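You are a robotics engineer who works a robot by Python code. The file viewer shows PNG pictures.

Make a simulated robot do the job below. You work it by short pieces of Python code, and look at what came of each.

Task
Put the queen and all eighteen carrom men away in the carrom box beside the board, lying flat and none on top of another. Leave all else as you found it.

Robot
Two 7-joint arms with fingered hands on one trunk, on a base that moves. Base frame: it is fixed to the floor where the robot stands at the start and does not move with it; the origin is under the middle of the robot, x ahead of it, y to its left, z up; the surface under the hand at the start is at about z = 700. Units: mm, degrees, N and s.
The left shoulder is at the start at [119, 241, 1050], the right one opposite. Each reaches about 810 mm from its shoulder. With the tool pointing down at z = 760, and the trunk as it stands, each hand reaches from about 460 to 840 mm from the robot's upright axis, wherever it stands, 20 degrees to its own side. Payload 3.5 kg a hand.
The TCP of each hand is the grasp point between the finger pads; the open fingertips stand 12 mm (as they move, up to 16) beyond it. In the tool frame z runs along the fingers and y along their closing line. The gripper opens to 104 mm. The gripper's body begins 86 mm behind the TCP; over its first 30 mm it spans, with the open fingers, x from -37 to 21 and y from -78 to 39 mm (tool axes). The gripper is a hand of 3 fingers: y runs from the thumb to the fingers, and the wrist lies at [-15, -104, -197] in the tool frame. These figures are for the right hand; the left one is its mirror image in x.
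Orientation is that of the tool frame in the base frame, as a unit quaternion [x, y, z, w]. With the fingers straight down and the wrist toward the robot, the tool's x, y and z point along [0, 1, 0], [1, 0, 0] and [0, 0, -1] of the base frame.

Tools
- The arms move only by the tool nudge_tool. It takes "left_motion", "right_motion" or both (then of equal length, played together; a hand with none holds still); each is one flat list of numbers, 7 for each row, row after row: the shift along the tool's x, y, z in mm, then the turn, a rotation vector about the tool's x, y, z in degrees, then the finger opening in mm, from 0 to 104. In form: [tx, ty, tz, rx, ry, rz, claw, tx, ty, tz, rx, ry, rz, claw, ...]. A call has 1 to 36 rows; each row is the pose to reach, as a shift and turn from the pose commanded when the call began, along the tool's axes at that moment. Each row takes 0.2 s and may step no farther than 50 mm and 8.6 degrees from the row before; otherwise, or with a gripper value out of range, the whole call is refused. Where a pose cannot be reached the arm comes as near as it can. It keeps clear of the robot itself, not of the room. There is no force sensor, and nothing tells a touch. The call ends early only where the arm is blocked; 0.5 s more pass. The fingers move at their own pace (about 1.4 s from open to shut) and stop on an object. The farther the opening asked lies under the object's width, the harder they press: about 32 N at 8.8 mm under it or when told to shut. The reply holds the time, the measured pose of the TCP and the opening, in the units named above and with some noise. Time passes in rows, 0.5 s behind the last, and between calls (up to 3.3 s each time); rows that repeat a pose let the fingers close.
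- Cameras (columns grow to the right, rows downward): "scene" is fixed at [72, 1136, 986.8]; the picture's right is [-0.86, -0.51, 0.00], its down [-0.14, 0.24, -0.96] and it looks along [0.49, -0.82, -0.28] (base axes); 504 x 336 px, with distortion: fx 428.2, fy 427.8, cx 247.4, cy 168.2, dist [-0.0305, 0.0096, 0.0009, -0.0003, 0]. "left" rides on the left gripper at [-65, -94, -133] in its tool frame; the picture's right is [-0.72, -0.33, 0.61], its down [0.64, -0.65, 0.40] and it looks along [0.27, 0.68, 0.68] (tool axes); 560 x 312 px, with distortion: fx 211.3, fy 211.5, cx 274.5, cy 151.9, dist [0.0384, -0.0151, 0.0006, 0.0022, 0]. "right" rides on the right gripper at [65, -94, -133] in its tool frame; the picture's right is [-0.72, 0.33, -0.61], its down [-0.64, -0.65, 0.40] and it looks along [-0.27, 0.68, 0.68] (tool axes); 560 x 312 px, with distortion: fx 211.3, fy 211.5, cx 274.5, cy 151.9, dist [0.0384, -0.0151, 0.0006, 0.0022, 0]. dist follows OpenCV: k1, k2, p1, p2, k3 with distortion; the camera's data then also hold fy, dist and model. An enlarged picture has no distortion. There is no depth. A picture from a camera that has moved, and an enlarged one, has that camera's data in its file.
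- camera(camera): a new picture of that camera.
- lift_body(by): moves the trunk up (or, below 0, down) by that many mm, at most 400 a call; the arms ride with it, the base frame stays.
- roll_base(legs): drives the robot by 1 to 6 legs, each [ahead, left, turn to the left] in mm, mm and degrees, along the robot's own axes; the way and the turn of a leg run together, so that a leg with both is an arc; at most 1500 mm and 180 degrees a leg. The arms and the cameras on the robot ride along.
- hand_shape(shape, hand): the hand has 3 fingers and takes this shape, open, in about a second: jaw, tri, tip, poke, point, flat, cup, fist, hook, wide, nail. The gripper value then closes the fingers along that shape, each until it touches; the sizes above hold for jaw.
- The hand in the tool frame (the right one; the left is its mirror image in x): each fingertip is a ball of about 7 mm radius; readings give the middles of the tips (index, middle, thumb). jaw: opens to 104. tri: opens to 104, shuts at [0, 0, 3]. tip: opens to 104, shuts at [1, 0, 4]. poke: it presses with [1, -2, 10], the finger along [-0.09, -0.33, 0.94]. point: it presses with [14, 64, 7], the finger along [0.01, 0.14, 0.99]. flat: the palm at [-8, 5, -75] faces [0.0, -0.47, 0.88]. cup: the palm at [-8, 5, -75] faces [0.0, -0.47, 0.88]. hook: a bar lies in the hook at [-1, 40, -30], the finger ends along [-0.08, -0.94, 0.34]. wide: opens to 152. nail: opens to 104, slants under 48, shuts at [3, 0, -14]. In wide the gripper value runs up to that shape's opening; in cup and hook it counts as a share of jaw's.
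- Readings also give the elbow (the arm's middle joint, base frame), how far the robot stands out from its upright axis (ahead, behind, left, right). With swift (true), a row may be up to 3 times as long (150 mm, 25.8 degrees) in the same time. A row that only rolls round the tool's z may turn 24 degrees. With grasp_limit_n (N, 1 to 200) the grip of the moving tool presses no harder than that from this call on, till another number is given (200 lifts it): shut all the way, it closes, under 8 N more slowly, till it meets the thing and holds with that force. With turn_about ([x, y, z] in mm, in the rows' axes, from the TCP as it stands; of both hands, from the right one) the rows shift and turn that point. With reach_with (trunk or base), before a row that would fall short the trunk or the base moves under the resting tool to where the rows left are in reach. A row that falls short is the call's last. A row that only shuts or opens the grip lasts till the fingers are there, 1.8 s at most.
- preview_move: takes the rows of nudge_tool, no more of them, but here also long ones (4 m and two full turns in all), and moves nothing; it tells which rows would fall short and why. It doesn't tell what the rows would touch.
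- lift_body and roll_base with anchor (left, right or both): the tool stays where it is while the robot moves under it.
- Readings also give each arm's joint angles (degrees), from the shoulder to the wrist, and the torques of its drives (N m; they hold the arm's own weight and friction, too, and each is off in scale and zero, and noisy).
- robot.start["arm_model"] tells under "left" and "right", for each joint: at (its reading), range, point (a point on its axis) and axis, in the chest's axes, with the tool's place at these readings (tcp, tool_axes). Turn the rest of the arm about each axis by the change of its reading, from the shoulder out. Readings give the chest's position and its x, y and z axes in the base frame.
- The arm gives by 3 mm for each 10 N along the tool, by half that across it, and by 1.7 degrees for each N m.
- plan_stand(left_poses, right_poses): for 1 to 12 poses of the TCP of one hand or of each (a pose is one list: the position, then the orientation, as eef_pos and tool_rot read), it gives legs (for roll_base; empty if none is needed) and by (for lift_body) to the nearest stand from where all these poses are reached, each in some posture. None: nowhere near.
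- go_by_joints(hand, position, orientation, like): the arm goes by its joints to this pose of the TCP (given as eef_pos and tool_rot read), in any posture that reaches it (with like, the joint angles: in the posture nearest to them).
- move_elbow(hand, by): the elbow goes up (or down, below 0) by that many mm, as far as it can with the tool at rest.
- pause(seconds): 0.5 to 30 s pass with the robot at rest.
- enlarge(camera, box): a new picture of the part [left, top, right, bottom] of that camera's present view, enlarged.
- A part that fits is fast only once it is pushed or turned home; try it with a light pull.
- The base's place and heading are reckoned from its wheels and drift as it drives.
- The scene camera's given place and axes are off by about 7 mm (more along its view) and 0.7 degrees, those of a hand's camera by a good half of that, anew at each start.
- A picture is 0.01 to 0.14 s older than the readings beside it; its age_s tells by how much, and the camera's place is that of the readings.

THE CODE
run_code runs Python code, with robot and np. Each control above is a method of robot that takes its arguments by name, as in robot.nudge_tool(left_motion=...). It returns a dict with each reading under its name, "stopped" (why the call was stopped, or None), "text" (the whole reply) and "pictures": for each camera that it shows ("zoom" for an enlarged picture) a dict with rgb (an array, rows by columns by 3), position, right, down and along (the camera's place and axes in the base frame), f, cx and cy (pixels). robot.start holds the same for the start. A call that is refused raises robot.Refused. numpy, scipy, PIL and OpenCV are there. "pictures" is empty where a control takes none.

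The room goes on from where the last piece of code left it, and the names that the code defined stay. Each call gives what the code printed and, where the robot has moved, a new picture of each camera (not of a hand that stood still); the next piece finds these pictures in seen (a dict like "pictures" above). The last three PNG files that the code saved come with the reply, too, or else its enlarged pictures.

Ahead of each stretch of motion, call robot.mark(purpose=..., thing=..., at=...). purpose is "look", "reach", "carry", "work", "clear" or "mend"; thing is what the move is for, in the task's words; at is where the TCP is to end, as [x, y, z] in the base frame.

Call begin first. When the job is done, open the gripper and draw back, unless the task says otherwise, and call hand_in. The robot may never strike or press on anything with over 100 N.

Request:
begin()

```text
The code runs in /workdir/runs/start0.
time: 0.0
left_eef_pos: [494.7, 319.4, 846.9]
left_tool_rot: [0.707, 0.707, -0.001, 0.0]
left_opening: 103.8
left_shape: jaw
left_fingertips: [[-5.9, 58.1, 2.9], [11.1, 59.0, 4.3], [0.0, -59.7, 2.2]]
left_joint angles: [36.4, 53.1, -5.3, 132.4, 47.9, -97.1, 35.8]
left_joint torques: [8.55, 6.55, 6.34, 1.45, -0.37, 0.62, 0.07]
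left_elbow: [209.0, 478.7, 888.5]
right_eef_pos: [561.1, -169.1, 853.3]
right_tool_rot: [0.707, 0.707, 0.0, 0.0]
right_opening: 103.5
right_shape: jaw
right_fingertips: [[5.3, 57.4, 2.2], [-11.2, 59.1, 3.8], [-0.1, -58.7, 2.3]]
right_joint angles: [77.1, 39.8, -54.8, 119.0, -137.6, 97.3, -119.9]
right_joint torques: [11.98, 2.1, 5.3, 1.47, -0.47, -0.34, 0.02]
right_elbow: [340.8, -415.7, 944.0]
trunk travel left (down, up): [-150.0, 604.0]
robot x, y, heading: [1.8, -0.8, -0.2]
stands out: [639.0, 240.0, 558.0, 489.0]
chest position: [98.9, -0.9, 1055.8]
chest axes: [[0.9606, 0.0, -0.2779], [0.0, 1.0, 0.0], [0.2779, 0.0, 0.9606]]
at 0 s; pictures: scene, right, left
```

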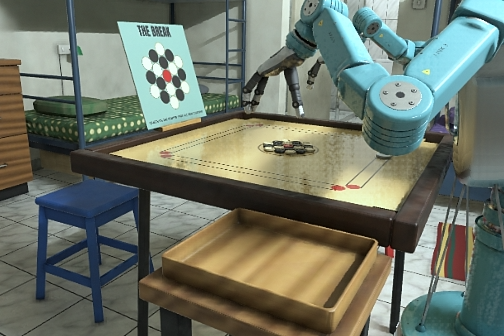

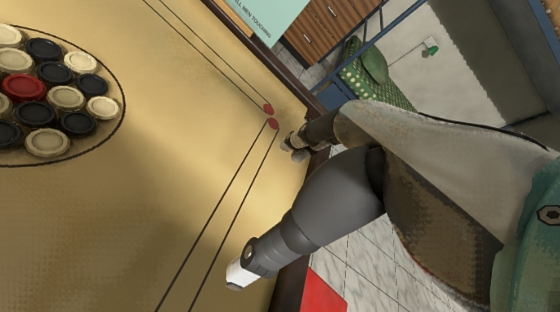

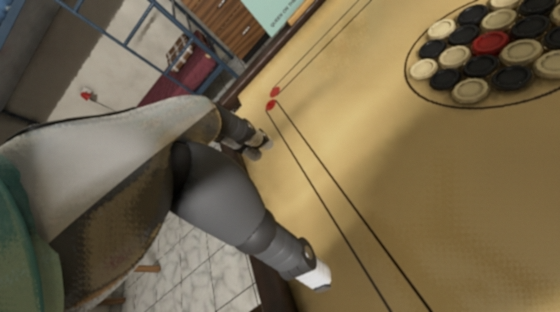

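```python
import numpy as np, cv2, json
from PIL import Image
s=robot.start
print(s.keys())
for k,v in s['pictures'].items():
    print(k,{a:(b if a!='rgb' else b.shape) for a,b in v.items()})
print(s['arm_model'])
print(s['text'])
z1=robot.enlarge(camera='scene',box=[230,120,350,180])
z2=robot.enlarge(camera='scene',box=[130,190,410,336])
z3=robot.enlarge(camera='scene',box=[330,120,460,200])
```

```text
dict_keys(['stopped', 'text', 'time', 'left_eef_pos', 'left_tool_rot', 'left_opening', 'left_shape', 'left_fingertips', 'left_joint angles', 'left_joint torques', 'left_elbow', 'right_eef_pos', 'right_tool_rot', 'right_opening', 'right_shape', 'right_fingertips', 'right_joint angles', 'right_joint torques', 'right_elbow', 'trunk travel left (down, up)', 'robot x, y, heading', 'stands out', 'chest position', 'chest axes', 'pictures', 'arm_model'])
scene {'position': array([  72. , 1136. ,  986.8]), 'right': array([-0.8597, -0.5108,  0.    ]), 'down': array([-0.1445,  0.2432, -0.9592]), 'along': array([ 0.49  , -0.8246, -0.2829]), 'f': 428.2, 'cx': 247.4, 'cy': 168.2, 'fy': 427.8, 'dist': array([-0.0305,  0.0096,  0.0009, -0.0003,  0.    ]), 'model': 'radial', 'age_s': 0.086, 'rgb': (336, 504, 3)}
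right {'position': array([ 468.7, -103.2,  986.8]), 'right': array([ 0.3253, -0.7188,  0.6144]), 'down': array([-0.6518, -0.6412, -0.4049]), 'along': array([ 0.6851, -0.2687, -0.6772]), 'f': 211.3, 'cx': 274.5, 'cy': 151.9, 'fy': 211.5, 'dist': array([ 0.0384, -0.0151,  0.0006,  0.0022,  0.    ]), 'model': 'radial', 'age_s': 0.041, 'rgb': (312, 560, 3)}
left {'position': array([399.7, 253.7, 980.4]), 'right': array([-0.3282, -0.7195, -0.612 ]), 'down': array([-0.6523,  0.6413, -0.4041]), 'along': array([ 0.6832,  0.2666, -0.6798]), 'f': 211.3, 'cx': 274.5, 'cy': 151.9, 'fy': 211.5, 'dist': array([ 0.0384, -0.0151,  0.0006,  0.0022,  0.    ]), 'model': 'radial', 'age_s': 0.042, 'rgb': (312, 560, 3)}
{'left': {'at': [36.42, 53.09, -5.29, 132.37, 47.91, -97.11, 35.78], 'range': [[-66.0, 170.0], [-23.0, 147.0], [-147.0, 147.0], [2.0, 144.0], [-164.0, 164.0], [-115.0, 115.0], [-172.0, 172.0]], 'point': [[20.0, 173.5, 0.0], [20.0, 240.5, 0.0], [52.3, 312.9, -43.7], [151.8, 480.1, -130.5], [210.0, 444.3, -66.4], [282.6, 334.6, 69.6], [326.6, 334.5, 36.6]], 'axis': [[0.0, -1.0, 0.0], [0.8047, 0.0, 0.5937], [-0.3565, -0.7996, 0.4833], [0.3985, -0.598, -0.6954], [-0.384, 0.5798, -0.7186], [-0.351, -0.8115, -0.4672], [-0.7999, 0.0005, 0.6001]], 'slides': [False, False, False, False, False, False, False], 'tcp': [437.8, 319.4, -90.9], 'tool_axes': [[0.0001, 1.0, -0.0007], [0.9607, 0.0001, 0.2777], [0.2777, -0.0007, -0.9607]]}, 'right': {'at': [77.1, 39.8, -54.81, 119.04, -137.58, 97.33, -119.91], 'range': [[-66.0, 170.0], [-23.0, 147.0], [-147.0, 147.0], [2.0, 144.0], [-164.0, 164.0], [-115.0, 115.0], [-172.0, 172.0]], 'point': [[20.0, -173.5, 0.0], [20.0, -240.5, 0.0], [87.8, -298.4, -15.5], [264.2, -415.5, -39.0], [309.3, -346.3, 5.0], [346.2, -183.5, 94.4], [390.2, -183.5, 61.4]],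 'axis': [[0.0, -1.0, 0.0], [-0.2233, 0.0, -0.9747], [0.7489, -0.6401, -0.1716], [-0.177, -0.4428, 0.879], [0.1948, 0.8597, 0.4723], [-0.5201, 0.4987, -0.6934], [0.8, 0.0, -0.6]], 'slides': [False, False, False, False, False, False, False], 'tcp': [501.3, -168.4, -66.1], 'tool_axes': [[0.0001, 1.0, 0.0], [0.9606, 0.0, 0.2778], [0.2778, 0.0, -0.9606]]}}
time: 0.0
left_eef_pos: [494.7, 319.4, 846.9]
left_tool_rot: [0.707, 0.707, -0.001, 0.0]
left_opening: 103.8
left_shape: jaw
left_fingertips: [[-5.9, 58.1, 2.9], [11.1, 59.0, 4.3], [0.0, -59.7, 2.2]]
left_joint angles: [36.4, 53.1, -5.3, 132.4, 47.9, -97.1, 35.8]
left_joint torques: [8.55, 6.55, 6.34, 1.45, -0.37, 0.62, 0.07]
left_elbow: [209.0, 478.7, 888.5]
right_eef_pos: [561.1, -169.1, 853.3]
right_tool_rot: [0.707, 0.707, 0.0, 0.0]
right_opening: 103.5
right_shape: jaw
right_fingertips: [[5.3, 57.4, 2.2], [-11.2, 59.1, 3.8], [-0.1, -58.7, 2.3]]
right_joint angles: [77.1, 39.8, -54.8, 119.0, -137.6, 97.3, -119.9]
right_joint torques: [11.98, 2.1, 5.3, 1.47, -0.47, -0.34, 0.02]
right_elbow: [340.8, -415.7, 944.0]
trunk travel left (down, up): [-150.0, 604.0]
robot x, y, heading: [1.8, -0.8, -0.2]
stands out: [639.0, 240.0, 558.0, 489.0]
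chest position: [98.9, -0.9, 1055.8]
chest axes: [[0.9606, 0.0, -0.2779], [0.0, 1.0, 0.0], [0.2779, 0.0, 0.9606]]
at 0 s; pictures: 002_zoom.png, 003_zoom.png, 004_zoom.png
```

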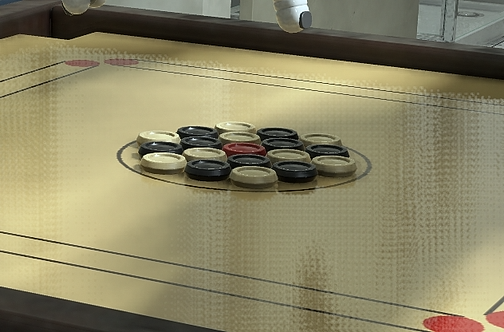

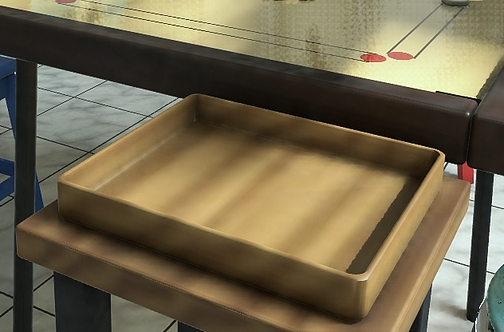

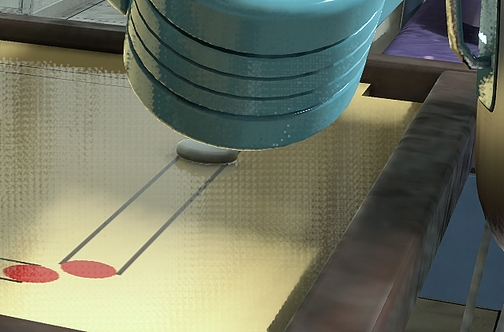

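```python
zl=robot.enlarge(camera='left',box=[390,0,560,115])
zr=robot.enlarge(camera='right',box=[0,15,150,175])
for z in (zl,zr,z1,z2):
    v=z['pictures']['zoom']
    print({a:(b if a!='rgb' else b.shape) for a,b in v.items()})
```

```text
{'position': array([399.7, 253.7, 980.4]), 'right': array([-0.3282, -0.7195, -0.612 ]), 'down': array([-0.6523,  0.6413, -0.4041]), 'along': array([ 0.6832,  0.2666, -0.6798]), 'f': 578.6, 'cx': -223.5, 'cy': 410.4, 'age_s': 0.042, 'rgb': (312, 560, 3)}
{'position': array([ 468.7, -103.2,  986.8]), 'right': array([ 0.3253, -0.7188,  0.6144]), 'down': array([-0.6518, -0.6412, -0.4049]), 'along': array([ 0.6851, -0.2687, -0.6772]), 'f': 414.8, 'cx': 561.6, 'cy': 266.9, 'age_s': 0.041, 'rgb': (312, 560, 3)}
{'position': array([  72. , 1136. ,  986.8]), 'right': array([-0.8597, -0.5108,  0.    ]), 'down': array([-0.1445,  0.2432, -0.9592]), 'along': array([ 0.49  , -0.8246, -0.2829]), 'f': 1794.6, 'cx': 72.7, 'cy': 242.4, 'age_s': 0.086, 'rgb': (332, 504, 3)}
{'position': array([  72. , 1136. ,  986.8]), 'right': array([-0.8597, -0.5108,  0.    ]), 'down': array([-0.1445,  0.2432, -0.9592]), 'along': array([ 0.49  , -0.8246, -0.2829]), 'f': 765.6, 'cx': 210.9, 'cy': 22.6, 'age_s': 0.086, 'rgb': (332, 504, 3)}
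at 0 s; pictures: 005_zoom.png, 006_zoom.png
```

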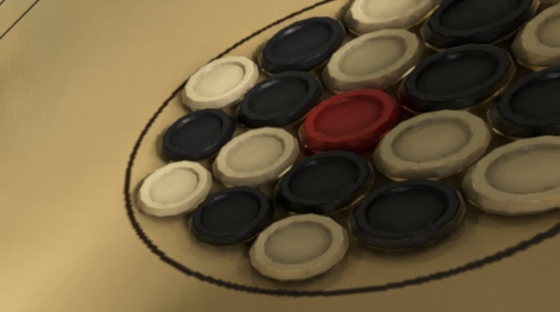

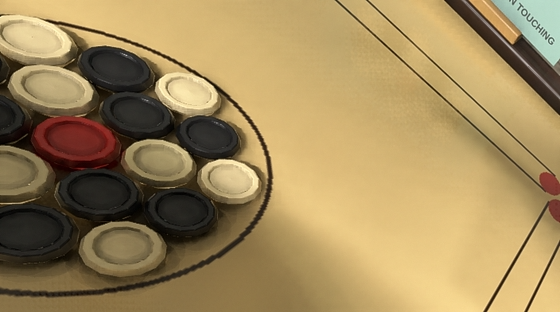

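```python
from scipy.spatial.transform import Rotation as Rot
from scipy.optimize import least_squares
np.set_printoptions(precision=1,suppress=True,linewidth=160)
def ray(p,u,v):
    fx=p['f'];fy=p.get('fy',fx)
    if 'dist' in p:
        K=np.array([[fx,0,p['cx']],[0,fy,p['cy']],[0,0,1]])
        x,y=cv2.undistortPoints(np.array([[[u,v]]],float),K,np.array(p['dist'],float))[0,0]
    else:
        x=(u-p['cx'])/fx;y=(v-p['cy'])/fy
    d=x*np.array(p['right'])+y*np.array(p['down'])+np.array(p['along'])
    return np.array(p['position'],float),d/np.linalg.norm(d)
def onz(p,u,v,z):
    o,d=ray(p,u,v);return o+d*(z-o[2])/d[2]
def proj(p,X):
    X=np.atleast_2d(np.array(X,float))-p['position']
    c=np.stack([X@p['right'],X@p['down'],X@p['along']],1)
    x=c[:,0]/c[:,2];y=c[:,1]/c[:,2]
    if 'dist' in p:
        k1,k2,p1,p2,k3=p['dist'];r2=x*x+y*y
        f=1+k1*r2+k2*r2**2+k3*r2**3
        x,y=x*f+2*p1*x*y+p2*(r2+2*x*x),y*f+p1*(r2+2*y*y)+2*p2*x*y
    return np.stack([x*p['f']+p['cx'],y*p.get('fy',p['f'])+p['cy']],1)
def tri(rays):
    A=np.zeros((3,3));b=np.zeros(3)
    for o,d in rays:
        M=np.eye(3)-np.outer(d,d);A+=M;b+=M@o
    X=np.linalg.solve(A,b)
    return X,[round(float(np.linalg.norm(np.cross(X-o,d))),1) for o,d in rays]
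PL=zl['pictures']['zoom'];PR=zr['pictures']['zoom'];P1=z1['pictures']['zoom'];P2=z2['pictures']['zoom'];P3=z3['pictures']['zoom']
print('queen',tri([ray(PL,349,118),ray(PR,76,139)]),tri([ray(PL,349,118),ray(PR,76,139),ray(P1,244,148)]))
S=s['pictures']
print('red dots far right',tri([ray(S['right'],268,109),ray(P1,81,63)]),tri([ray(S['right'],273,123),ray(P1,121,62)]))
print('red dots far left',tri([ray(S['left'],275,92),ray(S['scene'],165,152)]),tri([ray(S['left'],271,105),ray(S['scene'],167,156)]))
for z in (600,650,680,700,720,740):
    print(z,[onz(P2,u,v,z) for u,v in [(57,177),(195,92),(447,151),(366,281)]])
print('striker',onz(P3,207,150,708))
print('near-left dots',onz(P3,30,273,700),onz(P3,89,269,700))
```

```text
queen (array([574.5,  62. , 711.8]), [3.3, 3.3]) (array([575.6,  62.3, 707.8]), [3.6, 4.3, 2.6])
red dots far right (array([ 834.3, -156.9,  705. ]), [3.0, 3.0]) (array([ 810.6, -182.5,  704.5]), [3.9, 3.9])
red dots far left (array([826.4, 295.3, 703.5]), [1.9, 1.9]) (array([799.6, 319.3, 702.7]), [0.6, 0.6])
600 [array([586.6, 589.6, 600. ]), array([589.4, 307.8, 600. ]), array([246.9, 315.5, 600. ]), array([242.3, 596.6, 600. ])]
650 [array([520. , 660.2, 650. ]), array([522.5, 414.8, 650. ]), array([224.3, 421.6, 650. ]), array([220.3, 666.3, 650. ])]
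680 [array([480.1, 702.6, 680. ]), array([482.4, 479.1, 680. ]), array([210.7, 485.2, 680. ]), array([207.1, 708.1, 680. ])]
700 [array([453.5, 730.9, 700. ]), array([455.7, 521.9, 700. ]), array([201.7, 527.6, 700. ]), array([198.3, 736. , 700. ])]
720 [array([426.9, 759.1, 720. ]), array([428.9, 564.7, 720. ]), array([192.6, 570.1, 720. ]), array([189.5, 763.9, 720. ])]
740 [array([400.3, 787.4, 740. ]), array([402.1, 607.5, 740. ]), array([183.6, 612.5, 740. ]), array([180.7, 791.8, 740. ])]
striker [312.1  48.  708. ]
near-left dots [336.6 327.6 700. ] [311.5 305.  700. ]
at 0 s; pictures: none, as the robot has not moved
```

```python
import time
def rect(p,cx,cy,half,z,sc=4):
    n=int(2*half*sc)
    # picture up = +x, picture left = +y
    ii,jj=np.mgrid[0:n,0:n]
    X=cx+half-(ii+.5)/sc;Y=cy+half-(jj+.5)/sc
    P=np.stack([X.ravel(),Y.ravel(),np.full(n*n,z)],1)
    uv=proj(p,P).astype(np.float32)
    behind=((P-p['position'])@p['along'])<1
    uv[behind]=-100
    return cv2.remap(np.ascontiguousarray(p['rgb']),uv[:,0].reshape(n,n),uv[:,1].reshape(n,n),cv2.INTER_CUBIC)
def grid(im,cx,cy,half,sc,step=20):
    im=im.copy()
    for x in range(int(np.ceil((cx-half)/step))*step,int(cx+half),step):
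        i=int((cx+half-x)*sc);cv2.line(im,(0,i),(8,i),(0,255,255),1);cv2.putText(im,str(x),(10,i+4),0,0.35,(0,255,255),1)
    for y in range(int(np.ceil((cy-half)/step))*step,int(cy+half),step):
        j=int((cy+half-y)*sc);cv2.line(im,(j,0),(j,8),(0,255,255),1);cv2.putText(im,str(y),(j-10,20),0,0.35,(0,255,255),1)
    return im
def save(im,name): Image.fromarray(im).save(name)
a=grid(rect(PL,575,62,100,711,3),575,62,100,3);b=grid(rect(PR,575,62,100,711,3),575,62,100,3)
save(np.hstack([a,b]),'r1.png')
za=robot.enlarge(camera='scene',box=[60,110,230,223]);zb=robot.enlarge(camera='scene',box=[300,170,470,283])
PA=za['pictures']['zoom'];PB=zb['pictures']['zoom']
save(np.hstack([PA['rgb'],PB['rgb']]),'r2.png')
zc=robot.enlarge(camera='scene',box=[110,10,220,140]);save(zc['pictures']['zoom']['rgb'],'r3.png')
```

```text
at 0 s; pictures: r1.png, r2.png, r3.png
```

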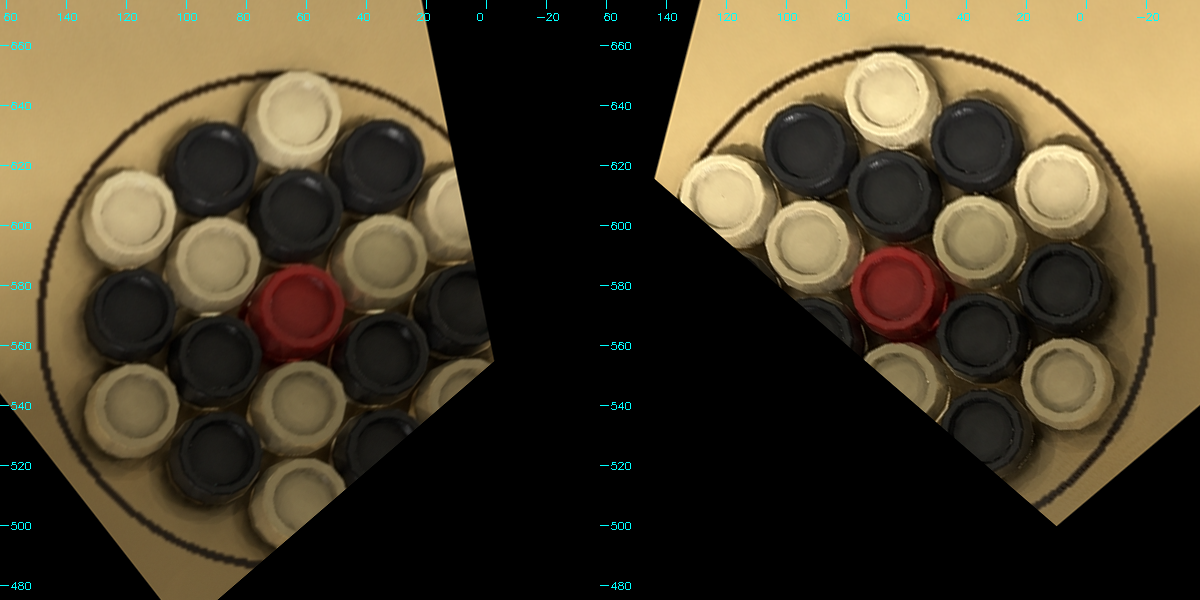

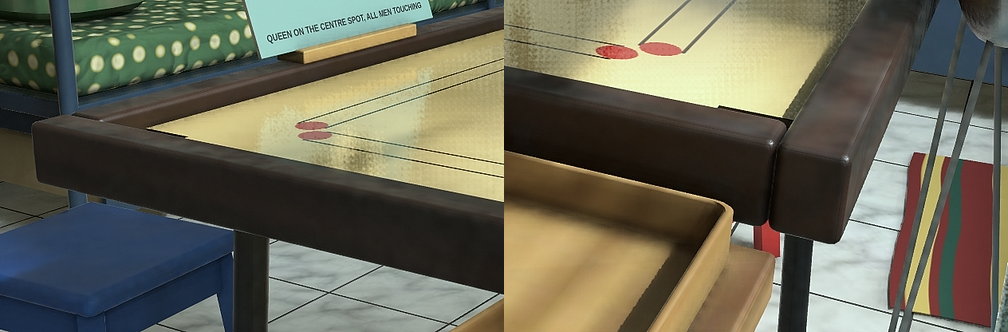

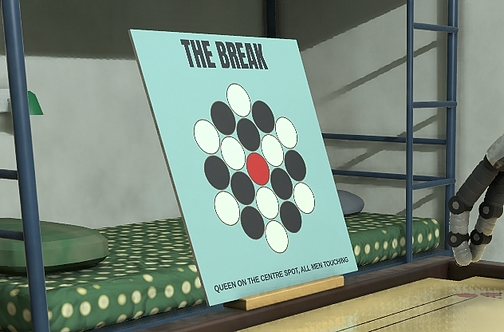

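```python
for z in (715,720,725,730):
    print(z,'inner',onz(PB,284,121,z),'outer',onz(PB,344,148,z),'far outer',onz(PA,36,121,z))
AM=s['arm_model']['left']
def fk(q,chest=None,axes=None):
    chest=np.array(s['chest position'] if chest is None else chest);axes=np.array(s['chest axes'] if axes is None else axes)
    T=np.eye(4);pts=[]
    for i in range(7):
        a=np.array(AM['axis'][i]);a/=np.linalg.norm(a);p=np.array(AM['point'][i])
        pts.append(T[:3,:3]@p+T[:3,3])
        R=Rot.from_rotvec(a*np.radians(q[i]-AM['at'][i])).as_matrix()
        M=np.eye(4);M[:3,:3]=R;M[:3,3]=p-R@p;T=T@M
    P=T[:3,:3]@np.array(AM['tcp'])+T[:3,3];R=T[:3,:3]@np.array(AM['tool_axes']).T
    return chest+axes.T@P,axes.T@R,[chest+axes.T@p for p in pts]
print(fk(AM['at'])[0],fk(AM['at'])[2][3])
R0=np.array([[0,1,0],[1,0,0],[0,0,-1.]]).T
def Ry(yaw): return Rot.from_euler('z',yaw,degrees=True).as_matrix()@R0
lo=np.array(AM['range'])[:,0];hi=np.array(AM['range'])[:,1]
def ik(P,R,q0):
    def f(q):
        p,r,_=fk(q);return np.r_[p-P,200*Rot.from_matrix(r@R.T).as_rotvec(),0.003*(q-q0)]
    r=least_squares(f,np.clip(q0,lo+3.1,hi-3.1),bounds=(lo+3,hi-3));return r.x,np.linalg.norm(r.fun[:6])
for P in ([575,62,712],[510,62,712],[640,62,712],[575,0,712],[350,660,660],[260,560,660],[440,560,660],[440,700,620],[260,700,620]):
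    print(P)
    for yaw in (-90,-60,-30,0,30,60,90):
        q,e=ik(np.array(P,float),Ry(yaw),np.array(AM['at']));print('  ',yaw,q,round(e,1),fk(q)[2][3])
```

```text
715 inner [197.  436.4 715. ] outer [160.3 459.5 715. ] far outer [1018.1  443.1  715. ]
720 inner [194.7 449.2 720. ] outer [158.7 472.  720. ] far outer [1000.7  455.9  720. ]
725 inner [192.4 462.1 725. ] outer [157.  484.4 725. ] far outer [983.3 468.6 725. ]
730 inner [190.1 475.  730. ] outer [155.4 496.9 730. ] far outer [965.9 481.4 730. ]
[494.2 318.5 846.8] [208.5 479.2 888.3]
[575, 62, 712]
   -90 [ 59.8  11.1 -32.2  74.   62.6 -88.  -57.5] 0.0 [342.1 282.5 850.7]
   -60 [ 53.6  17.4 -37.   91.   49.7 -76.2 -20.8] 0.0 [314.7 313.1 831.7]
   -30 [ 50.3  17.2 -41.5 100.6  26.6 -78.   16.4] 0.0 [300.7 310.6 819.1]
   0 [ 49.9  11.2 -45.8 101.2   5.5 -90.9  46.7] 0.0 [301.6 278.  812.2]
   30 [  53.3    3.   -49.3   92.7   -6.8 -106.2   72.2] 0.0 [315.7 233.6 820.6]
   60 [  49.1  -17.4  -30.7   76.6  -36.3 -112.    80.2] 0.0 [293.1 135.3 825.9]
   90 [  89.8   -5.4  -92.7   54.    59.  -112.   149.1] 0.0 [403.3 182.5 965.4]
[510, 62, 712]
   -90 [ 51.2  18.  -35.1  94.3  63.9 -87.8 -46.8] 0.0 [304.9 317.2 824.6]
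   -60 [ 46.3  23.3 -39.3 107.9  47.2 -77.8 -11.5] 0.0 [280.1 342.3 815.7]
   -30 [ 43.   21.3 -43.5 115.7  22.6 -83.2  22.9] 0.0 [267.1 330.7 802.6]
   0 [ 43.1  14.2 -48.8 115.4   1.6 -98.1  50.6] 0.0 [269.7 292.6 793.3]
   30 [  70.4   16.2  -79.2  107.    20.9 -112.   104.8] 0.0 [362.9 296.8 881.1]
   60 [  33.1  -20.   -31.1   94.9  -49.5 -112.    72.4] 9.0 [222.6 122.5 791.1]
   90 [  32.4  -20.   -27.9   90.8  -49.3 -112.    97.8] 60.6 [220.7 123.8 789.7]
[640, 62, 712]
   -90 [ 72.6   1.7 -26.4  43.7  58.1 -85.2 -72.9] 0.0 [383.9 236.  904.8]
   -60 [ 62.3  10.  -33.8  69.7  50.7 -73.5 -32.2] 0.0 [351.  276.3 859.9]
   -30 [ 58.1  11.9 -39.6  82.4  29.6 -72.    8.6] 0.0 [334.6 283.7 842.9]
   0 [ 57.6   7.  -43.4  84.    8.2 -82.5  42.2] 0.0 [333.4 256.9 837.7]
   30 [ 61.4  -0.9 -46.7  74.5  -4.1 -96.1  70. ] 0.0 [345.9 214.1 852.1]
   60 [  69.2  -11.   -46.5   53.3   -6.8 -105.4   95.7] 0.0 [363.6 161.8 890.6]
   90 [ 90.5 -20.  -89.8  16.9  51.2 -98.9 128.5] 9.9 [381.7 109.5 976.8]
[575, 0, 712]
   -90 [ 62.2   3.7 -35.8  69.   58.9 -84.5 -54.3] 0.0 [351.8 242.1 857.4]
   -60 [ 56.5   9.7 -41.9  86.2  44.5 -74.7 -16.1] 0.0 [329.1 271.6 835.1]
   -30 [ 53.3   8.7 -46.4  94.6  21.1 -78.4  20.6] 0.0 [315.9 264.6 822.1]
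   0 [ 53.3   2.4 -50.6  93.1   1.6 -91.3  50.6] 0.0 [315.2 230.2 820.3]
   30 [  56.8   -6.2  -53.1   81.9   -8.4 -105.4   76.6] 0.0 [325.1 184.1 836. ]
   60 [  57.9  -20.   -41.6   62.6  -23.3 -112.    94.3] 5.5 [318.6 118.6 858. ]
   90 [  88.5  -20.   -89.9   34.3   54.1 -109.4  143.6] 4.3 [378.9 109.5 967.2]
[350, 660, 660]
   -90 [  58.9   62.2  -27.8   11.3   86.2 -101.9 -149.8] 19.0 [240.5 500.1 955.5]
   -60 [  49.4   62.1    6.8   11.3   73.5  -97.  -127.4] 1.9 [217.7 507.8 950.4]
   -30 [ 10.3  51.2  44.8  53.8  75.3 -87.5 -85.3] 0.0 [120.8 487.3 875.7]
   0 [ -0.9  41.2  52.3  75.9  66.5 -73.1 -50.5] 0.0 [ 72.7 455.3 842.4]
   30 [ -9.1  37.5  48.6  91.   47.9 -61.6  -7. ] 0.0 [ 39.  440.2 837.4]
   60 [ -7.   36.1  42.1  98.4  22.1 -69.2  34.8] 0.0 [ 46.6 432.9 828.2]
   90 [ -0.4  40.2  31.6  96.6   8.6 -86.4  69. ] 0.0 [ 78.7 445.9 831.8]
[260, 560, 660]
   -90 [  -6.7   48.7   41.3   76.1   82.1 -112.  -120.7] 0.0 [ 66.2 478.6 871.4]
   -60 [  -7.9   37.9   55.2   83.2   78.4 -106.2  -98.2] 0.0 [ 41.9 443.4 839.4]
   -30 [-12.   28.1  62.4  94.8  75.  -93.5 -74.1] 0.0 [  9.8 403.9 819.8]
   0 [-18.6  20.   62.3 107.8  66.5 -76.2 -45.1] 0.0 [-27.2 366.9 816.8]
   30 [  98.4  124.8 -130.4  119.1   15.4  -23.6   75.5] 0.0 [ -37.4  499.6 1052.5]
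   60 [ 31.8 108.1 -85.4 125.9   0.3 -49.3 145.5] 0.0 [ 102.4  535.2 1115. ]
   90 [-15.8  19.2  39.4 125.8   0.1 -92.7  66.1] 0.0 [-10.6 355.8 801.8]
[440, 560, 660]
   -90 [  55.1   50.6   -3.8   29.5   68.5 -106.2 -129. ] 0.0 [261.8 471.3 918.1]
   -60 [ 29.2  50.9  16.4  55.3  78.3 -93.8 -94.6] 0.0 [186.6 478.9 877.4]
   -30 [ 12.   45.3  30.2  75.9  73.4 -78.7 -62.7] 0.0 [128.3 464.2 847.1]
   0 [ -0.2  43.   31.4  92.2  59.3 -63.  -23.5] 0.0 [ 82.5 456.3 841.4]
   30 [ -3.2  42.2  26.3 102.6  32.9 -63.2  22.2] 0.0 [ 71.4 451.6 838.9]
   60 [  3.4  42.7  16.2 104.9  13.4 -79.5  59. ] 0.0 [ 97.2 450.2 833.4]
   90 [ 15.9  44.4   3.7  98.7   7.5 -98.9  87.6] 0.0 [145.9 452.1 836. ]
[440, 700, 620]
   -90 [  63.5   57.2  -32.9   11.3   86.6  -86.8 -146.7] 76.7 [264.4 484.6 948.4]
   -60 [  57.2   58.9  -24.9   11.3   96.7  -78.6 -124.4] 56.9 [246.8 491.7 942.1]
   -30 [  51.6   56.5    9.8   11.3   74.7  -71.2 -102.9] 27.1 [235.2 493.9 934.4]
   0 [ 32.   53.   22.2  33.2  72.3 -60.1 -66.1] 0.0 [190.8 487.1 891.3]
   30 [ 11.4  53.   18.8  60.2  56.2 -45.   -6.8] 0.0 [130.9 486.1 874.5]
   60 [ 12.6  52.3  12.3  68.3  26.8 -54.1  45.1] 0.0 [135.1 482.1 869.4]
   90 [ 25.7  51.9  -0.2  63.1  15.2 -71.5  77.6] 0.0 [177.3 476.9 871.3]
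[260, 700, 620]
   -90 [  39.9   67.   -33.1   11.3  105.5  -95.9 -160.1] 32.0 [193.5 511.2 939. ]
   -60 [  26.8   66.6   -5.4   11.3  104.9  -91.1 -137.8] 20.5 [168.8 515.3 935.2]
   -30 [   8.8   57.9   45.7   26.3   80.4  -86.3 -109. ] 0.0 [119.7 506.  905.8]
   0 [ -5.3  40.9  62.1  60.2  72.1 -73.7 -70.5] 0.0 [ 53.4 456.3 848.6]
   30 [-14.1  33.4  58.5  79.4  59.2 -56.8 -28.2] 0.0 [ 10.9 425.9 836.7]
   60 [-15.8  31.   52.2  90.3  30.7 -56.3  21.2] 0.0 [  2.3 414.2 831.4]
   90 [ -9.9  32.2  45.4  92.2   9.7 -72.5  58.3] 0.0 [ 28.9 417.6 821.9]
at 0 s; pictures: none, as the robot has not moved
```

```python
from scipy.interpolate import CubicSpline
ST={'P':np.array(s['left_eef_pos'],float),'yaw':0.0,'g':104.0,'R':Ry(0),'last':s}
LOG=[]
def rows_for(poses):
    out=[]
    for P,yaw,g in poses:
        d=ST['R'].T@(np.array(P)-ST['P']);rv=np.degrees(Rot.from_matrix(ST['R'].T@Ry(yaw)).as_rotvec())
        out+=[*map(float,d),*map(float,rv),float(g)]
    return out
def meas(r):
    R=Rot.from_quat(r['left_tool_rot']).as_matrix()
    return np.array(r['left_eef_pos']),R
def report(r):
    P,R=meas(r)
    print('t',r['time'],'stop',r['stopped'],'cmd',ST['P'],ST['yaw'],'meas',P,'roterr',np.degrees(Rot.from_matrix(R@ST['R'].T).as_rotvec()),'open',r['left_opening'],'tips',r['left_fingertips'],'q',r['left_joint angles'],'elb',r['left_elbow'])
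def go(poses,**kw):
    r=robot.nudge_tool(left_motion=rows_for(poses),**kw)
    P,yaw,g=poses[-1];ST.update(P=np.array(P,float),yaw=float(yaw),g=float(g),R=Ry(yaw),last=r)
    LOG.append(r);report(r)
    return r
def preview(poses):
    r=robot.preview_move(left_motion=rows_for(poses));print(r['text']);return r
def bez(ctrl,n=400):
    from math import comb
    c=np.array(ctrl,float);k=len(c)-1;t=np.linspace(0,1,n)[:,None]
    return sum(comb(k,i)*(1-t)**(k-i)*t**i*c[i] for i in range(k+1))
def along(curve,v0,v1,vmax=46,acc=14):
    # points at row steps along a dense curve, with ramped step lengths
    sl=np.r_[0,np.cumsum(np.linalg.norm(np.diff(curve,axis=0),axis=1))];L=sl[-1]
    v=np.minimum(vmax,np.minimum(np.sqrt(v0**2+2*acc*sl),np.sqrt(v1**2+2*acc*(L-sl))))
    t=np.r_[0,np.cumsum(np.diff(sl)/((v[1:]+v[:-1])/2))];n=int(np.ceil(t[-1]))
    ss=np.interp(np.arange(1,n+1)*t[-1]/n,t,sl)
    return np.stack([np.interp(ss,sl,curve[:,i]) for i in range(3)],1),ss/L
def smooth(u,a=0,b=1):
    u=np.clip((u-a)/(b-a),0,1);return u*u*(3-2*u)
H=np.array([614,131,752.])
pts,u=along(bez([ST['P'],(ST['P']+H)/2+[0,0,15],H+[-10,20,30],H]),3,3)
poses=[(p,-30*smooth((i+1)/len(pts)),104+(44-104)*min(1,(i+1)/(len(pts)-2))) for i,p in enumerate(pts)]
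for p in poses: print(p)
preview(poses)
robot.mark(purpose='reach',thing='carrom man',at=[float(x) for x in H])
r=robot.hand_shape(shape='nail',hand='left');print(r['left_fingertips'],r['left_opening'],r['left_eef_pos'])
r=go(poses)
print(r['text'])
```

```text
(array([499.1, 312.5, 844.5]), np.float64(-1.0288065843621397), 95.42857142857143)
(array([509.4, 296.2, 838.8]), np.float64(-3.7860082304526745), 86.85714285714286)
(array([525.7, 270.7, 829.4]), np.float64(-7.777777777777778), 78.28571428571429)
(array([546.8, 237.9, 816.5]), np.float64(-12.510288065843621), 69.71428571428572)
(array([568.1, 204.9, 802.1]), np.float64(-17.48971193415638), 61.14285714285714)
(array([588.5, 173.2, 785.9]), np.float64(-22.22222222222222), 52.57142857142858)
(array([603.2, 149.7, 770.6]), np.float64(-26.213991769547324), 44)
(array([611.3, 136. , 758.4]), np.float64(-28.97119341563786), 44)
(array([614., 131., 752.]), np.float64(-30.0), 44)
every row is in reach
left fingertips at the last pose, as now bent (base frame): [[662.0, 97.0, 749.0], [671.0, 111.0, 748.0], [564.0, 160.0, 750.0]]
[[-0.4, 58.9, 3.5], [9.3, -3.9, -42.3], [0.0, -59.7, 2.2]] 102.9 [494.7, 319.3, 847.0]
t 3.2 stop None cmd [614. 131. 752.] -30.0 meas [616.9 131.3 752.9] roterr [ 0.   0.2 -0.2] open 43.0 tips [[-0.9, 28.0, -13.7], [8.8, -4.9, -47.0], [-1.3, -29.2, -15.0]] q [57.2, 24.7, -37.0, 96.8, 38.9, -78.2, 9.8] elb [320.3, 350.7, 850.5]
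time: 3.2
left_eef_pos: [616.9, 131.3, 752.9]
left_tool_rot: [0.867, 0.499, -0.001, -0.001]
left_opening: 43.0
left_shape: nail
left_fingertips: [[-0.9, 28.0, -13.7], [8.8, -4.9, -47.0], [-1.3, -29.2, -15.0]]
left_joint angles: [57.2, 24.7, -37.0, 96.8, 38.9, -78.2, 9.8]
left_joint torques: [13.57, 1.46, 6.51, 3.29, -0.26, 0.76, 0.11]
left_elbow: [320.3, 350.7, 850.5]
right_eef_pos: [561.1, -169.1, 853.3]
right_tool_rot: [0.707, 0.707, 0.0, 0.0]
right_opening: 103.5
right_shape: jaw
right_fingertips: [[5.3, 57.4, 2.2], [-11.2, 59.1, 3.8], [-0.1, -58.7, 2.3]]
right_joint angles: [77.1, 39.8, -54.8, 119.0, -137.6, 97.3, -119.9]
right_joint torques: [11.48, 2.7, 5.36, 1.43, -0.47, -0.35, 0.02]
right_elbow: [343.5, -414.3, 944.8]
left joints allow a turn about the tool's z of: [90.0, -110.0]
trunk travel left (down, up): [-150.0, 604.0]
robot x, y, heading: [1.8, -0.8, -0.2]
stands out: [677.0, 240.0, 425.0, 489.0]
chest position: [99.0, -0.9, 1055.8]
chest axes: [[0.9606, 0.0, -0.2779], [0.0, 1.0, 0.0], [0.2779, 0.0, 0.9606]]
at 3 s; pictures: scene, left
```

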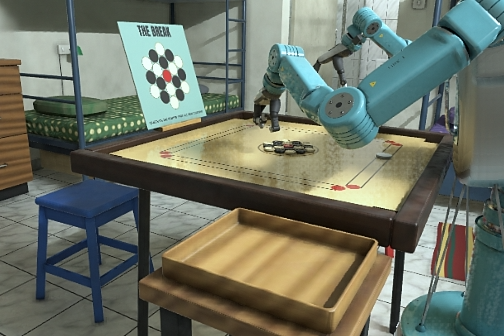

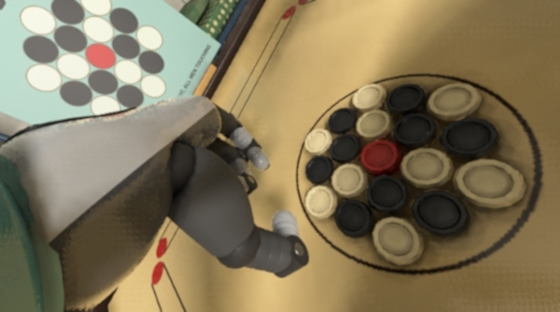

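```python
V1=dict(seen['left']);print({a:b for a,b in V1.items() if a!='rgb'})
Zf=robot.enlarge(camera='left',box=[180,120,360,285])['pictures']['zoom']
Zc=robot.enlarge(camera='left',box=[285,65,550,280])['pictures']['zoom']
Zs=robot.enlarge(camera='scene',box=[240,95,330,160])['pictures']['zoom']
```

```text
{'position': array([501.6, 121.7, 885.3]), 'right': array([-0.6, -0.5, -0.6]), 'down': array([-0.2,  0.9, -0.4]), 'along': array([ 0.7, -0.1, -0.7]), 'f': 211.3, 'cx': 274.5, 'cy': 151.9, 'fy': 211.5, 'dist': array([ 0., -0.,  0.,  0.,  0.]), 'model': 'radial', 'age_s': 0.056}
at 3 s; pictures: 014_zoom.png, 015_zoom.png, 016_zoom.png
```

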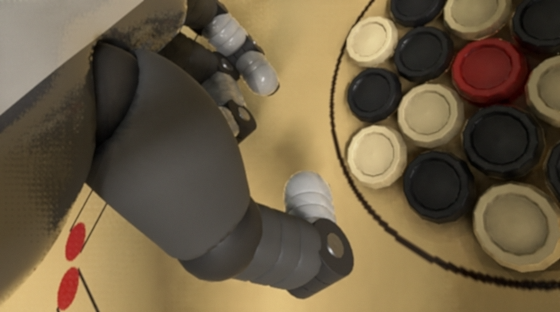

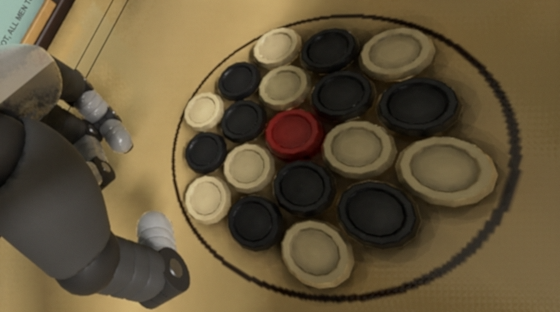

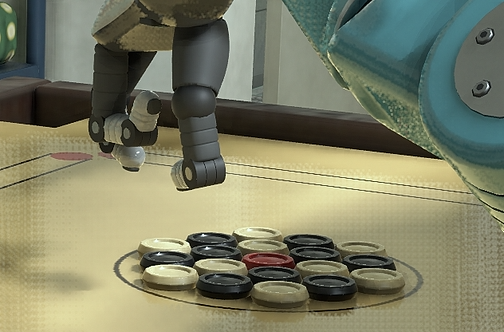

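```python
np.set_printoptions(precision=2,suppress=True,linewidth=160)
r=ST['last'];P,R=meas(r)
tips=[P+R@np.array(t) for t in r['left_fingertips']]
def ov(p,pts,rad=7,k=2):
    im=cv2.resize(p['rgb'],None,fx=k,fy=k,interpolation=cv2.INTER_CUBIC)
    for X in pts:
        u,v=proj(p,X)[0];d=(np.array(X)-p['position'])@p['along']
        cv2.circle(im,(int((u+.5)*k),int((v+.5)*k)),int(rad*p['f']/d*k),(0,255,0),1);cv2.circle(im,(int((u+.5)*k),int((v+.5)*k)),1,(255,0,0),-1)
    return im
Zs2=robot.enlarge(camera='scene',box=[250,107,292,135])['pictures']['zoom']
Zf2=robot.enlarge(camera='left',box=[220,125,330,285])['pictures']['zoom']
Zr2=robot.enlarge(camera='right',box=[0,0,150,170])['pictures']['zoom']
save(ov(Zs2,tips),'a.png');save(ov(Zf2,tips),'b.png');save(ov(Zr2,tips),'c.png');print(tips)
```

```text
[array([640.7 , 116.45, 766.52]), array([617.21, 141.34, 799.91]), array([591.04, 144.83, 767.98])]
at 3 s; pictures: a.png, b.png, c.png
```

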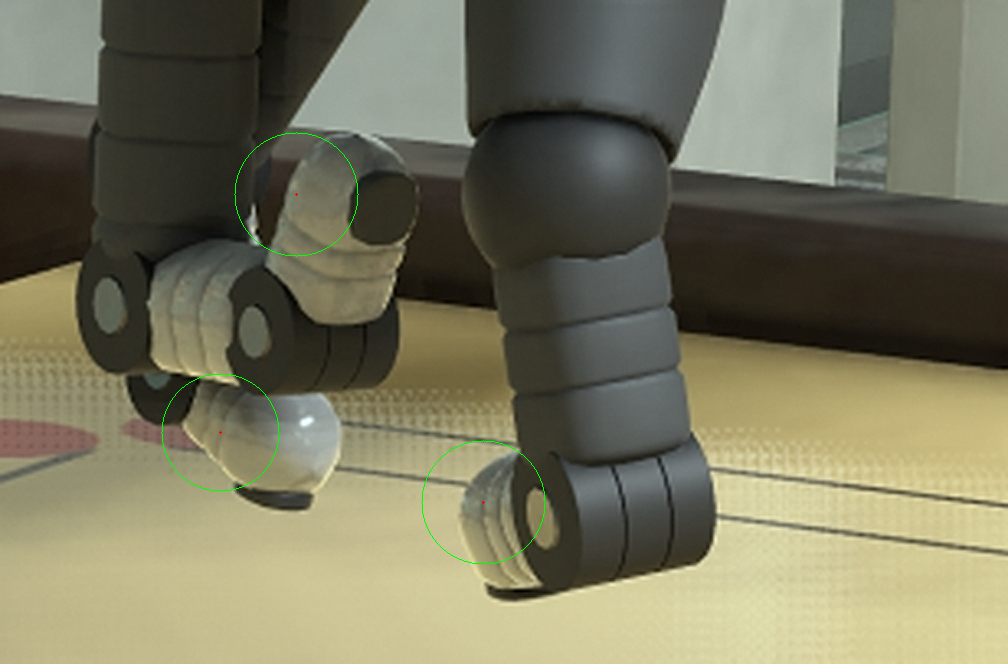

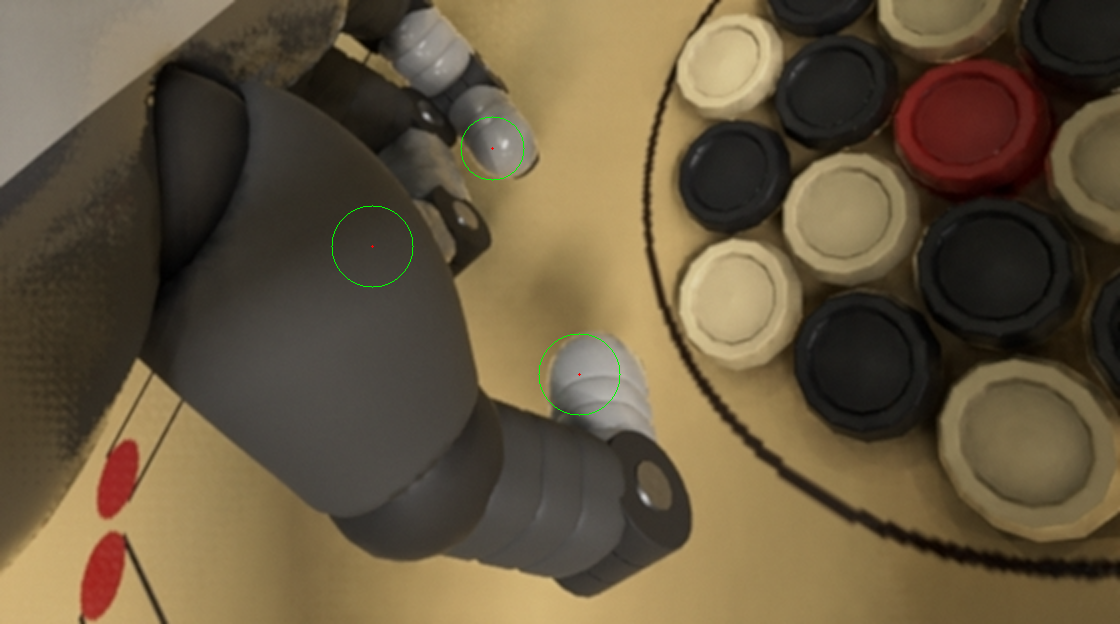

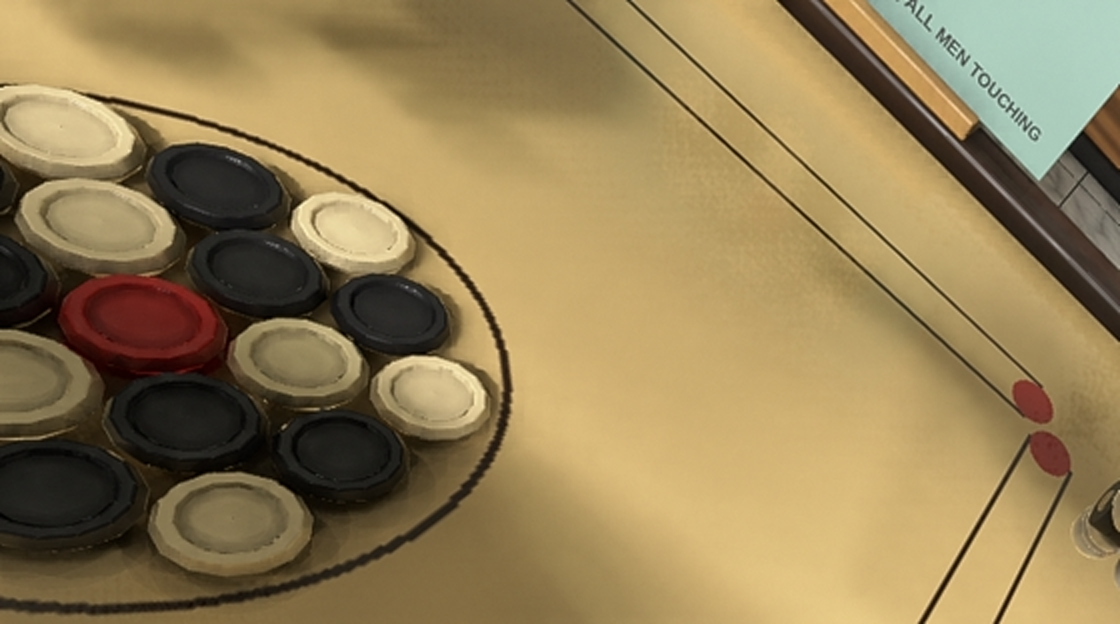

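```python
Zc2=robot.enlarge(camera='left',box=[295,115,455,270])['pictures']['zoom']
a=grid(rect(Zc,575,62,95,710,5),575,62,95,5);save(a,'a.png')
Zs3=robot.enlarge(camera='scene',box=[256,126,322,170])['pictures']['zoom']
save(cv2.resize(Zs3['rgb'],None,fx=2,fy=2,interpolation=cv2.INTER_CUBIC),'b.png')
Zf3=robot.enlarge(camera='left',box=[235,130,315,250])['pictures']['zoom']
save(cv2.resize(Zf3['rgb'],None,fx=2,fy=2,interpolation=cv2.INTER_CUBIC),'c.png')
```

```text
at 3 s; pictures: a.png, b.png, c.png
```

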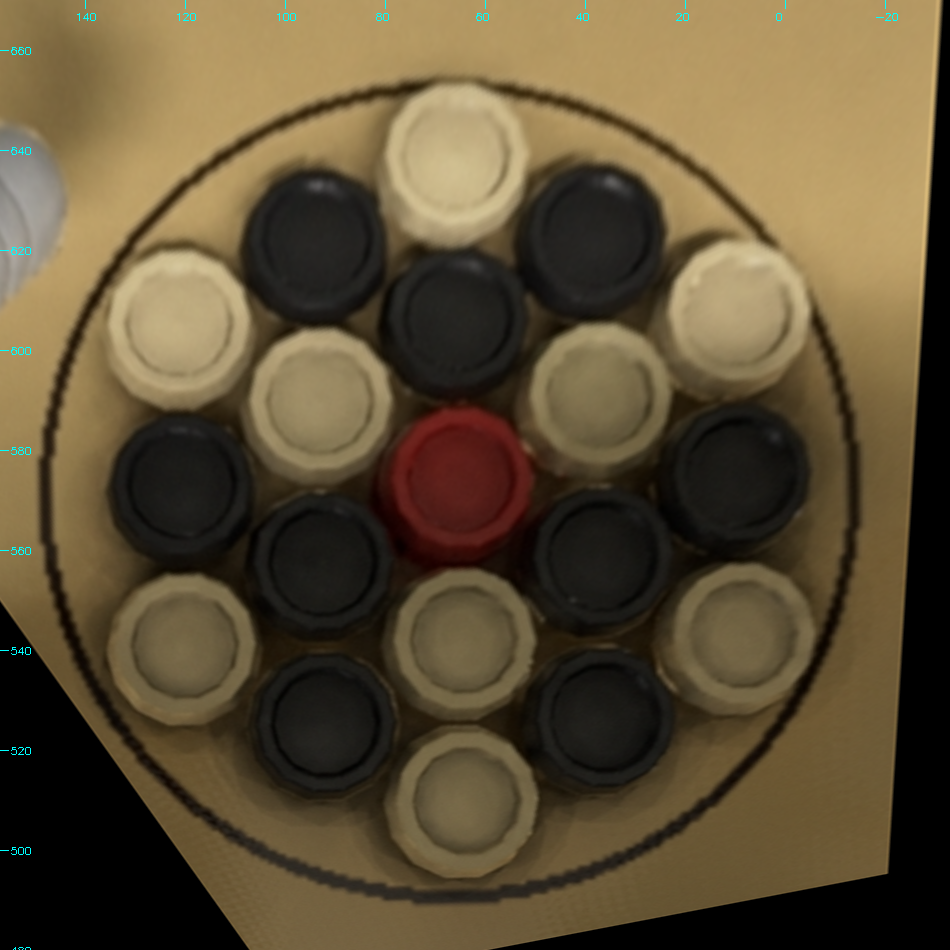

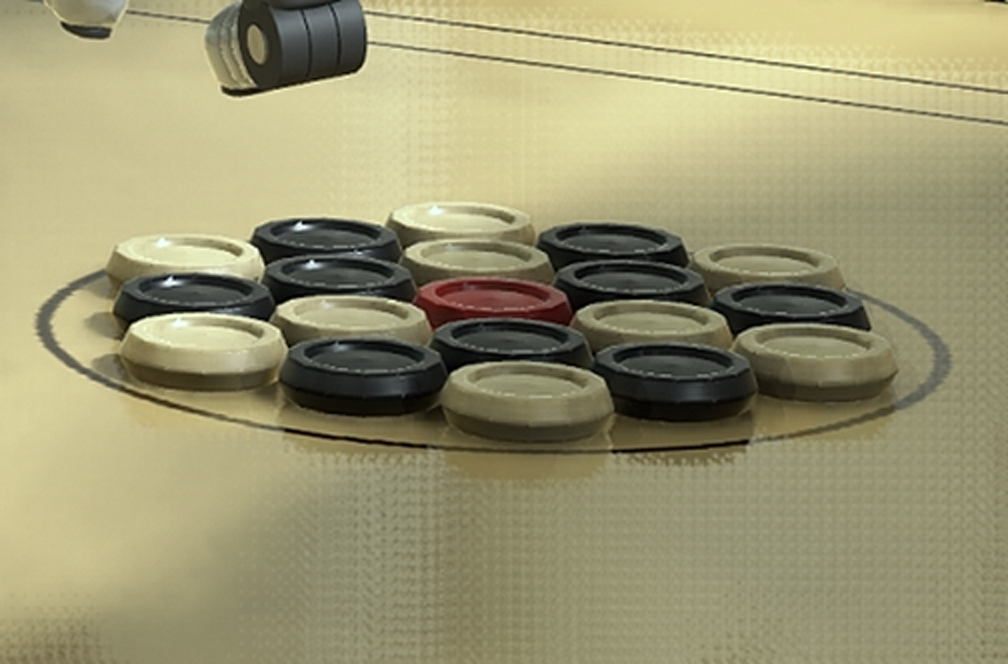

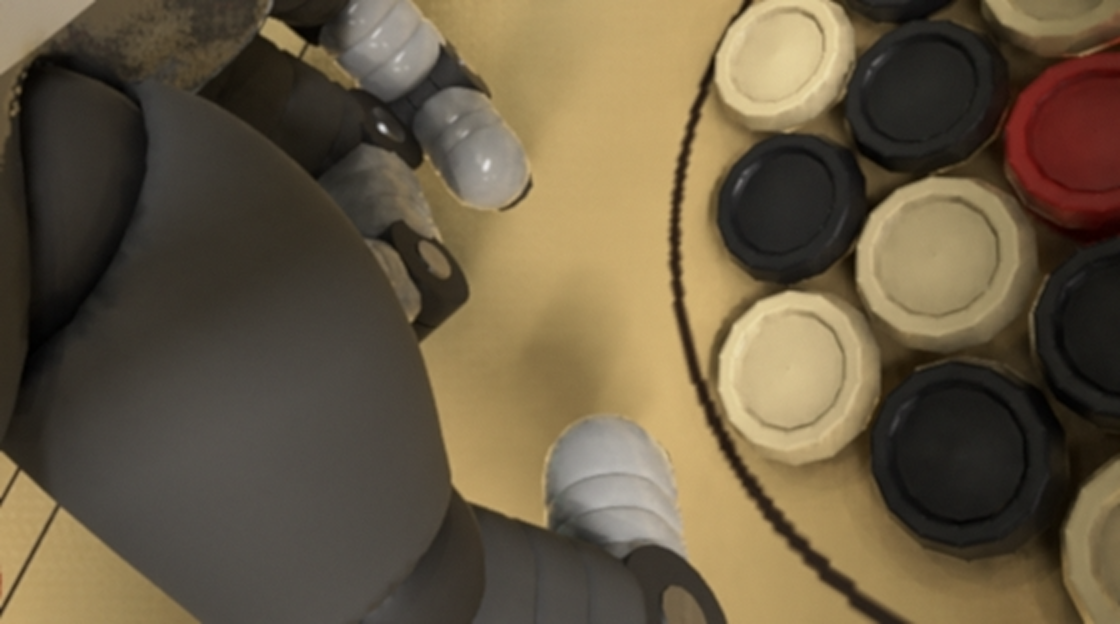

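```python
from scipy.ndimage import map_coordinates, gaussian_filter
TH=np.linspace(0,2*np.pi,48,endpoint=False)
def ringfit(p,c0,z,search=4.0,radii=(10.7,),sc=6):
    half=20+search
    im=rect(p,c0[0],c0[1],half,z,sc).astype(float).mean(2)
    im=np.log(im+8);gi=gaussian_filter(im,1.6,order=(1,0));gj=gaussian_filter(im,1.6,order=(0,1))
    best=None
    c=np.zeros(2)
    for step,rng in ((0.5,search),(0.1,0.6)):
        d=np.arange(-rng,rng+1e-6,step);DX,DY=np.meshgrid(d+c[0],d+c[1],indexing='ij')
        sco=np.zeros(DX.shape)
        for rr in (9.9,10.3,10.7,11.1):
            X=DX[...,None]+rr*np.cos(TH);Y=DY[...,None]+rr*np.sin(TH)
            co=[(half-X)*sc-.5,(half-Y)*sc-.5]
            a=map_coordinates(gi,co,order=1);b=map_coordinates(gj,co,order=1)
            gr=-(a*np.cos(TH)+b*np.sin(TH));gt=(a*np.sin(TH)-b*np.cos(TH))
            sco+=(np.sqrt(np.abs(gr))-np.sqrt(np.abs(gt))).mean(-1)
        k=np.unravel_index(sco.argmax(),sco.shape);c=np.array([DX[k],DY[k]])
    return np.array(c0[:2])+c,sco.max()
def draw(p,C,cx,cy,half,z,sc=4,labels=None):
    im=rect(p,cx,cy,half,z,sc);im=(255*(im/255.)**0.7).astype(np.uint8);im=grid(im,cx,cy,half,sc)
    for n,c in enumerate(C):
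        j=(cy+half-c[1])*sc-.5;i=(cx+half-c[0])*sc-.5
        cv2.circle(im,(int(j*16),int(i*16)),int(10.7*sc*16),(0,255,0),1,cv2.LINE_AA,4)
        cv2.putText(im,str(n if labels is None else labels[n]),(int(j)-8,int(i)+5),0,0.5,(0,120,255),1)
    return im
lat=np.array([(a*32.2+b*16.1,b*27.9) for b in (2,1,0,-1,-2) for a in range(4,-5,-1) if abs(a)<=2 and abs(a+b)<=2])
ZL0=robot.start['pictures']['left']
def fitall(p,c,z,rot=0.0):
    Rm=np.array([[np.cos(rot),-np.sin(rot)],[np.sin(rot),np.cos(rot)]]);out={}
    for i,l in enumerate(lat):
        c0=np.array(c)+Rm@l
        uv=proj(p,[[c0[0]+12*np.cos(t),c0[1]+12*np.sin(t),z] for t in TH])
        h,w=p['rgb'].shape[:2]
        if uv.min()<0 or uv[:,0].max()>w or uv[:,1].max()>h: continue
        out[i]=ringfit(p,c0,z,2.5)[0]
    return out
F1=fitall(Zc,(574,64.5),710,0.013);F0=fitall(PL,(572.5,62.3),711,0.005);FR=fitall(PR,(578.5,63.5),711,0.02)
save(draw(Zc,list(F1.values()),575,62,90,710,5,list(F1)),'a.png')
save(np.hstack([draw(PL,list(F0.values()),575,62,90,711,3,list(F0)),draw(PR,list(FR.values()),575,62,90,711,3,list(FR))]),'b.png')
for i in F1: print(i,F1[i],F0.get(i),FR.get(i))
```

```text
0 [608.07 118.21] [607.22 119.26] None
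1 [573.07 120.4 ] [570.02 118.7 ] None
2 [540.98 120.08] [539.52 116.24] None
3 [620.93  93.43] [623.46  88.54] [625.13  91.36]
4 [589.54  92.91] [588.06  89.18] [594.04  92.92]
5 [557.64  92.59] [556.56  87.92] None
6 [525.34  91.67] [524.26  87.36] None
7 [638.39  67.04] [637.2   61.82] [643.19  66.49]
8 [607.6   65.22] [605.6   61.26] [610.69  66.34]
9 [574.3  64.1] [573.2  60.7] [579.   64.8]
10 [542.4   64.08] [540.7   60.44] None
11 [509.81  63.66] None None
12 [625.76  35.53] [624.04  32.34] [627.65  37.37]
13 [590.86  37.11] [589.04  33.58] [593.25  34.53]
14 [559.36  35.79] [557.94  32.62] [563.86  36.38]
15 [526.37  36.07] None None
16 [609.92  12.12] None [612.61   9.56]
17 [573.83  11.  ] None [580.22   8.81]
18 [543.43   8.49] None [548.22   7.77]
at 3 s; pictures: a.png, b.png
```

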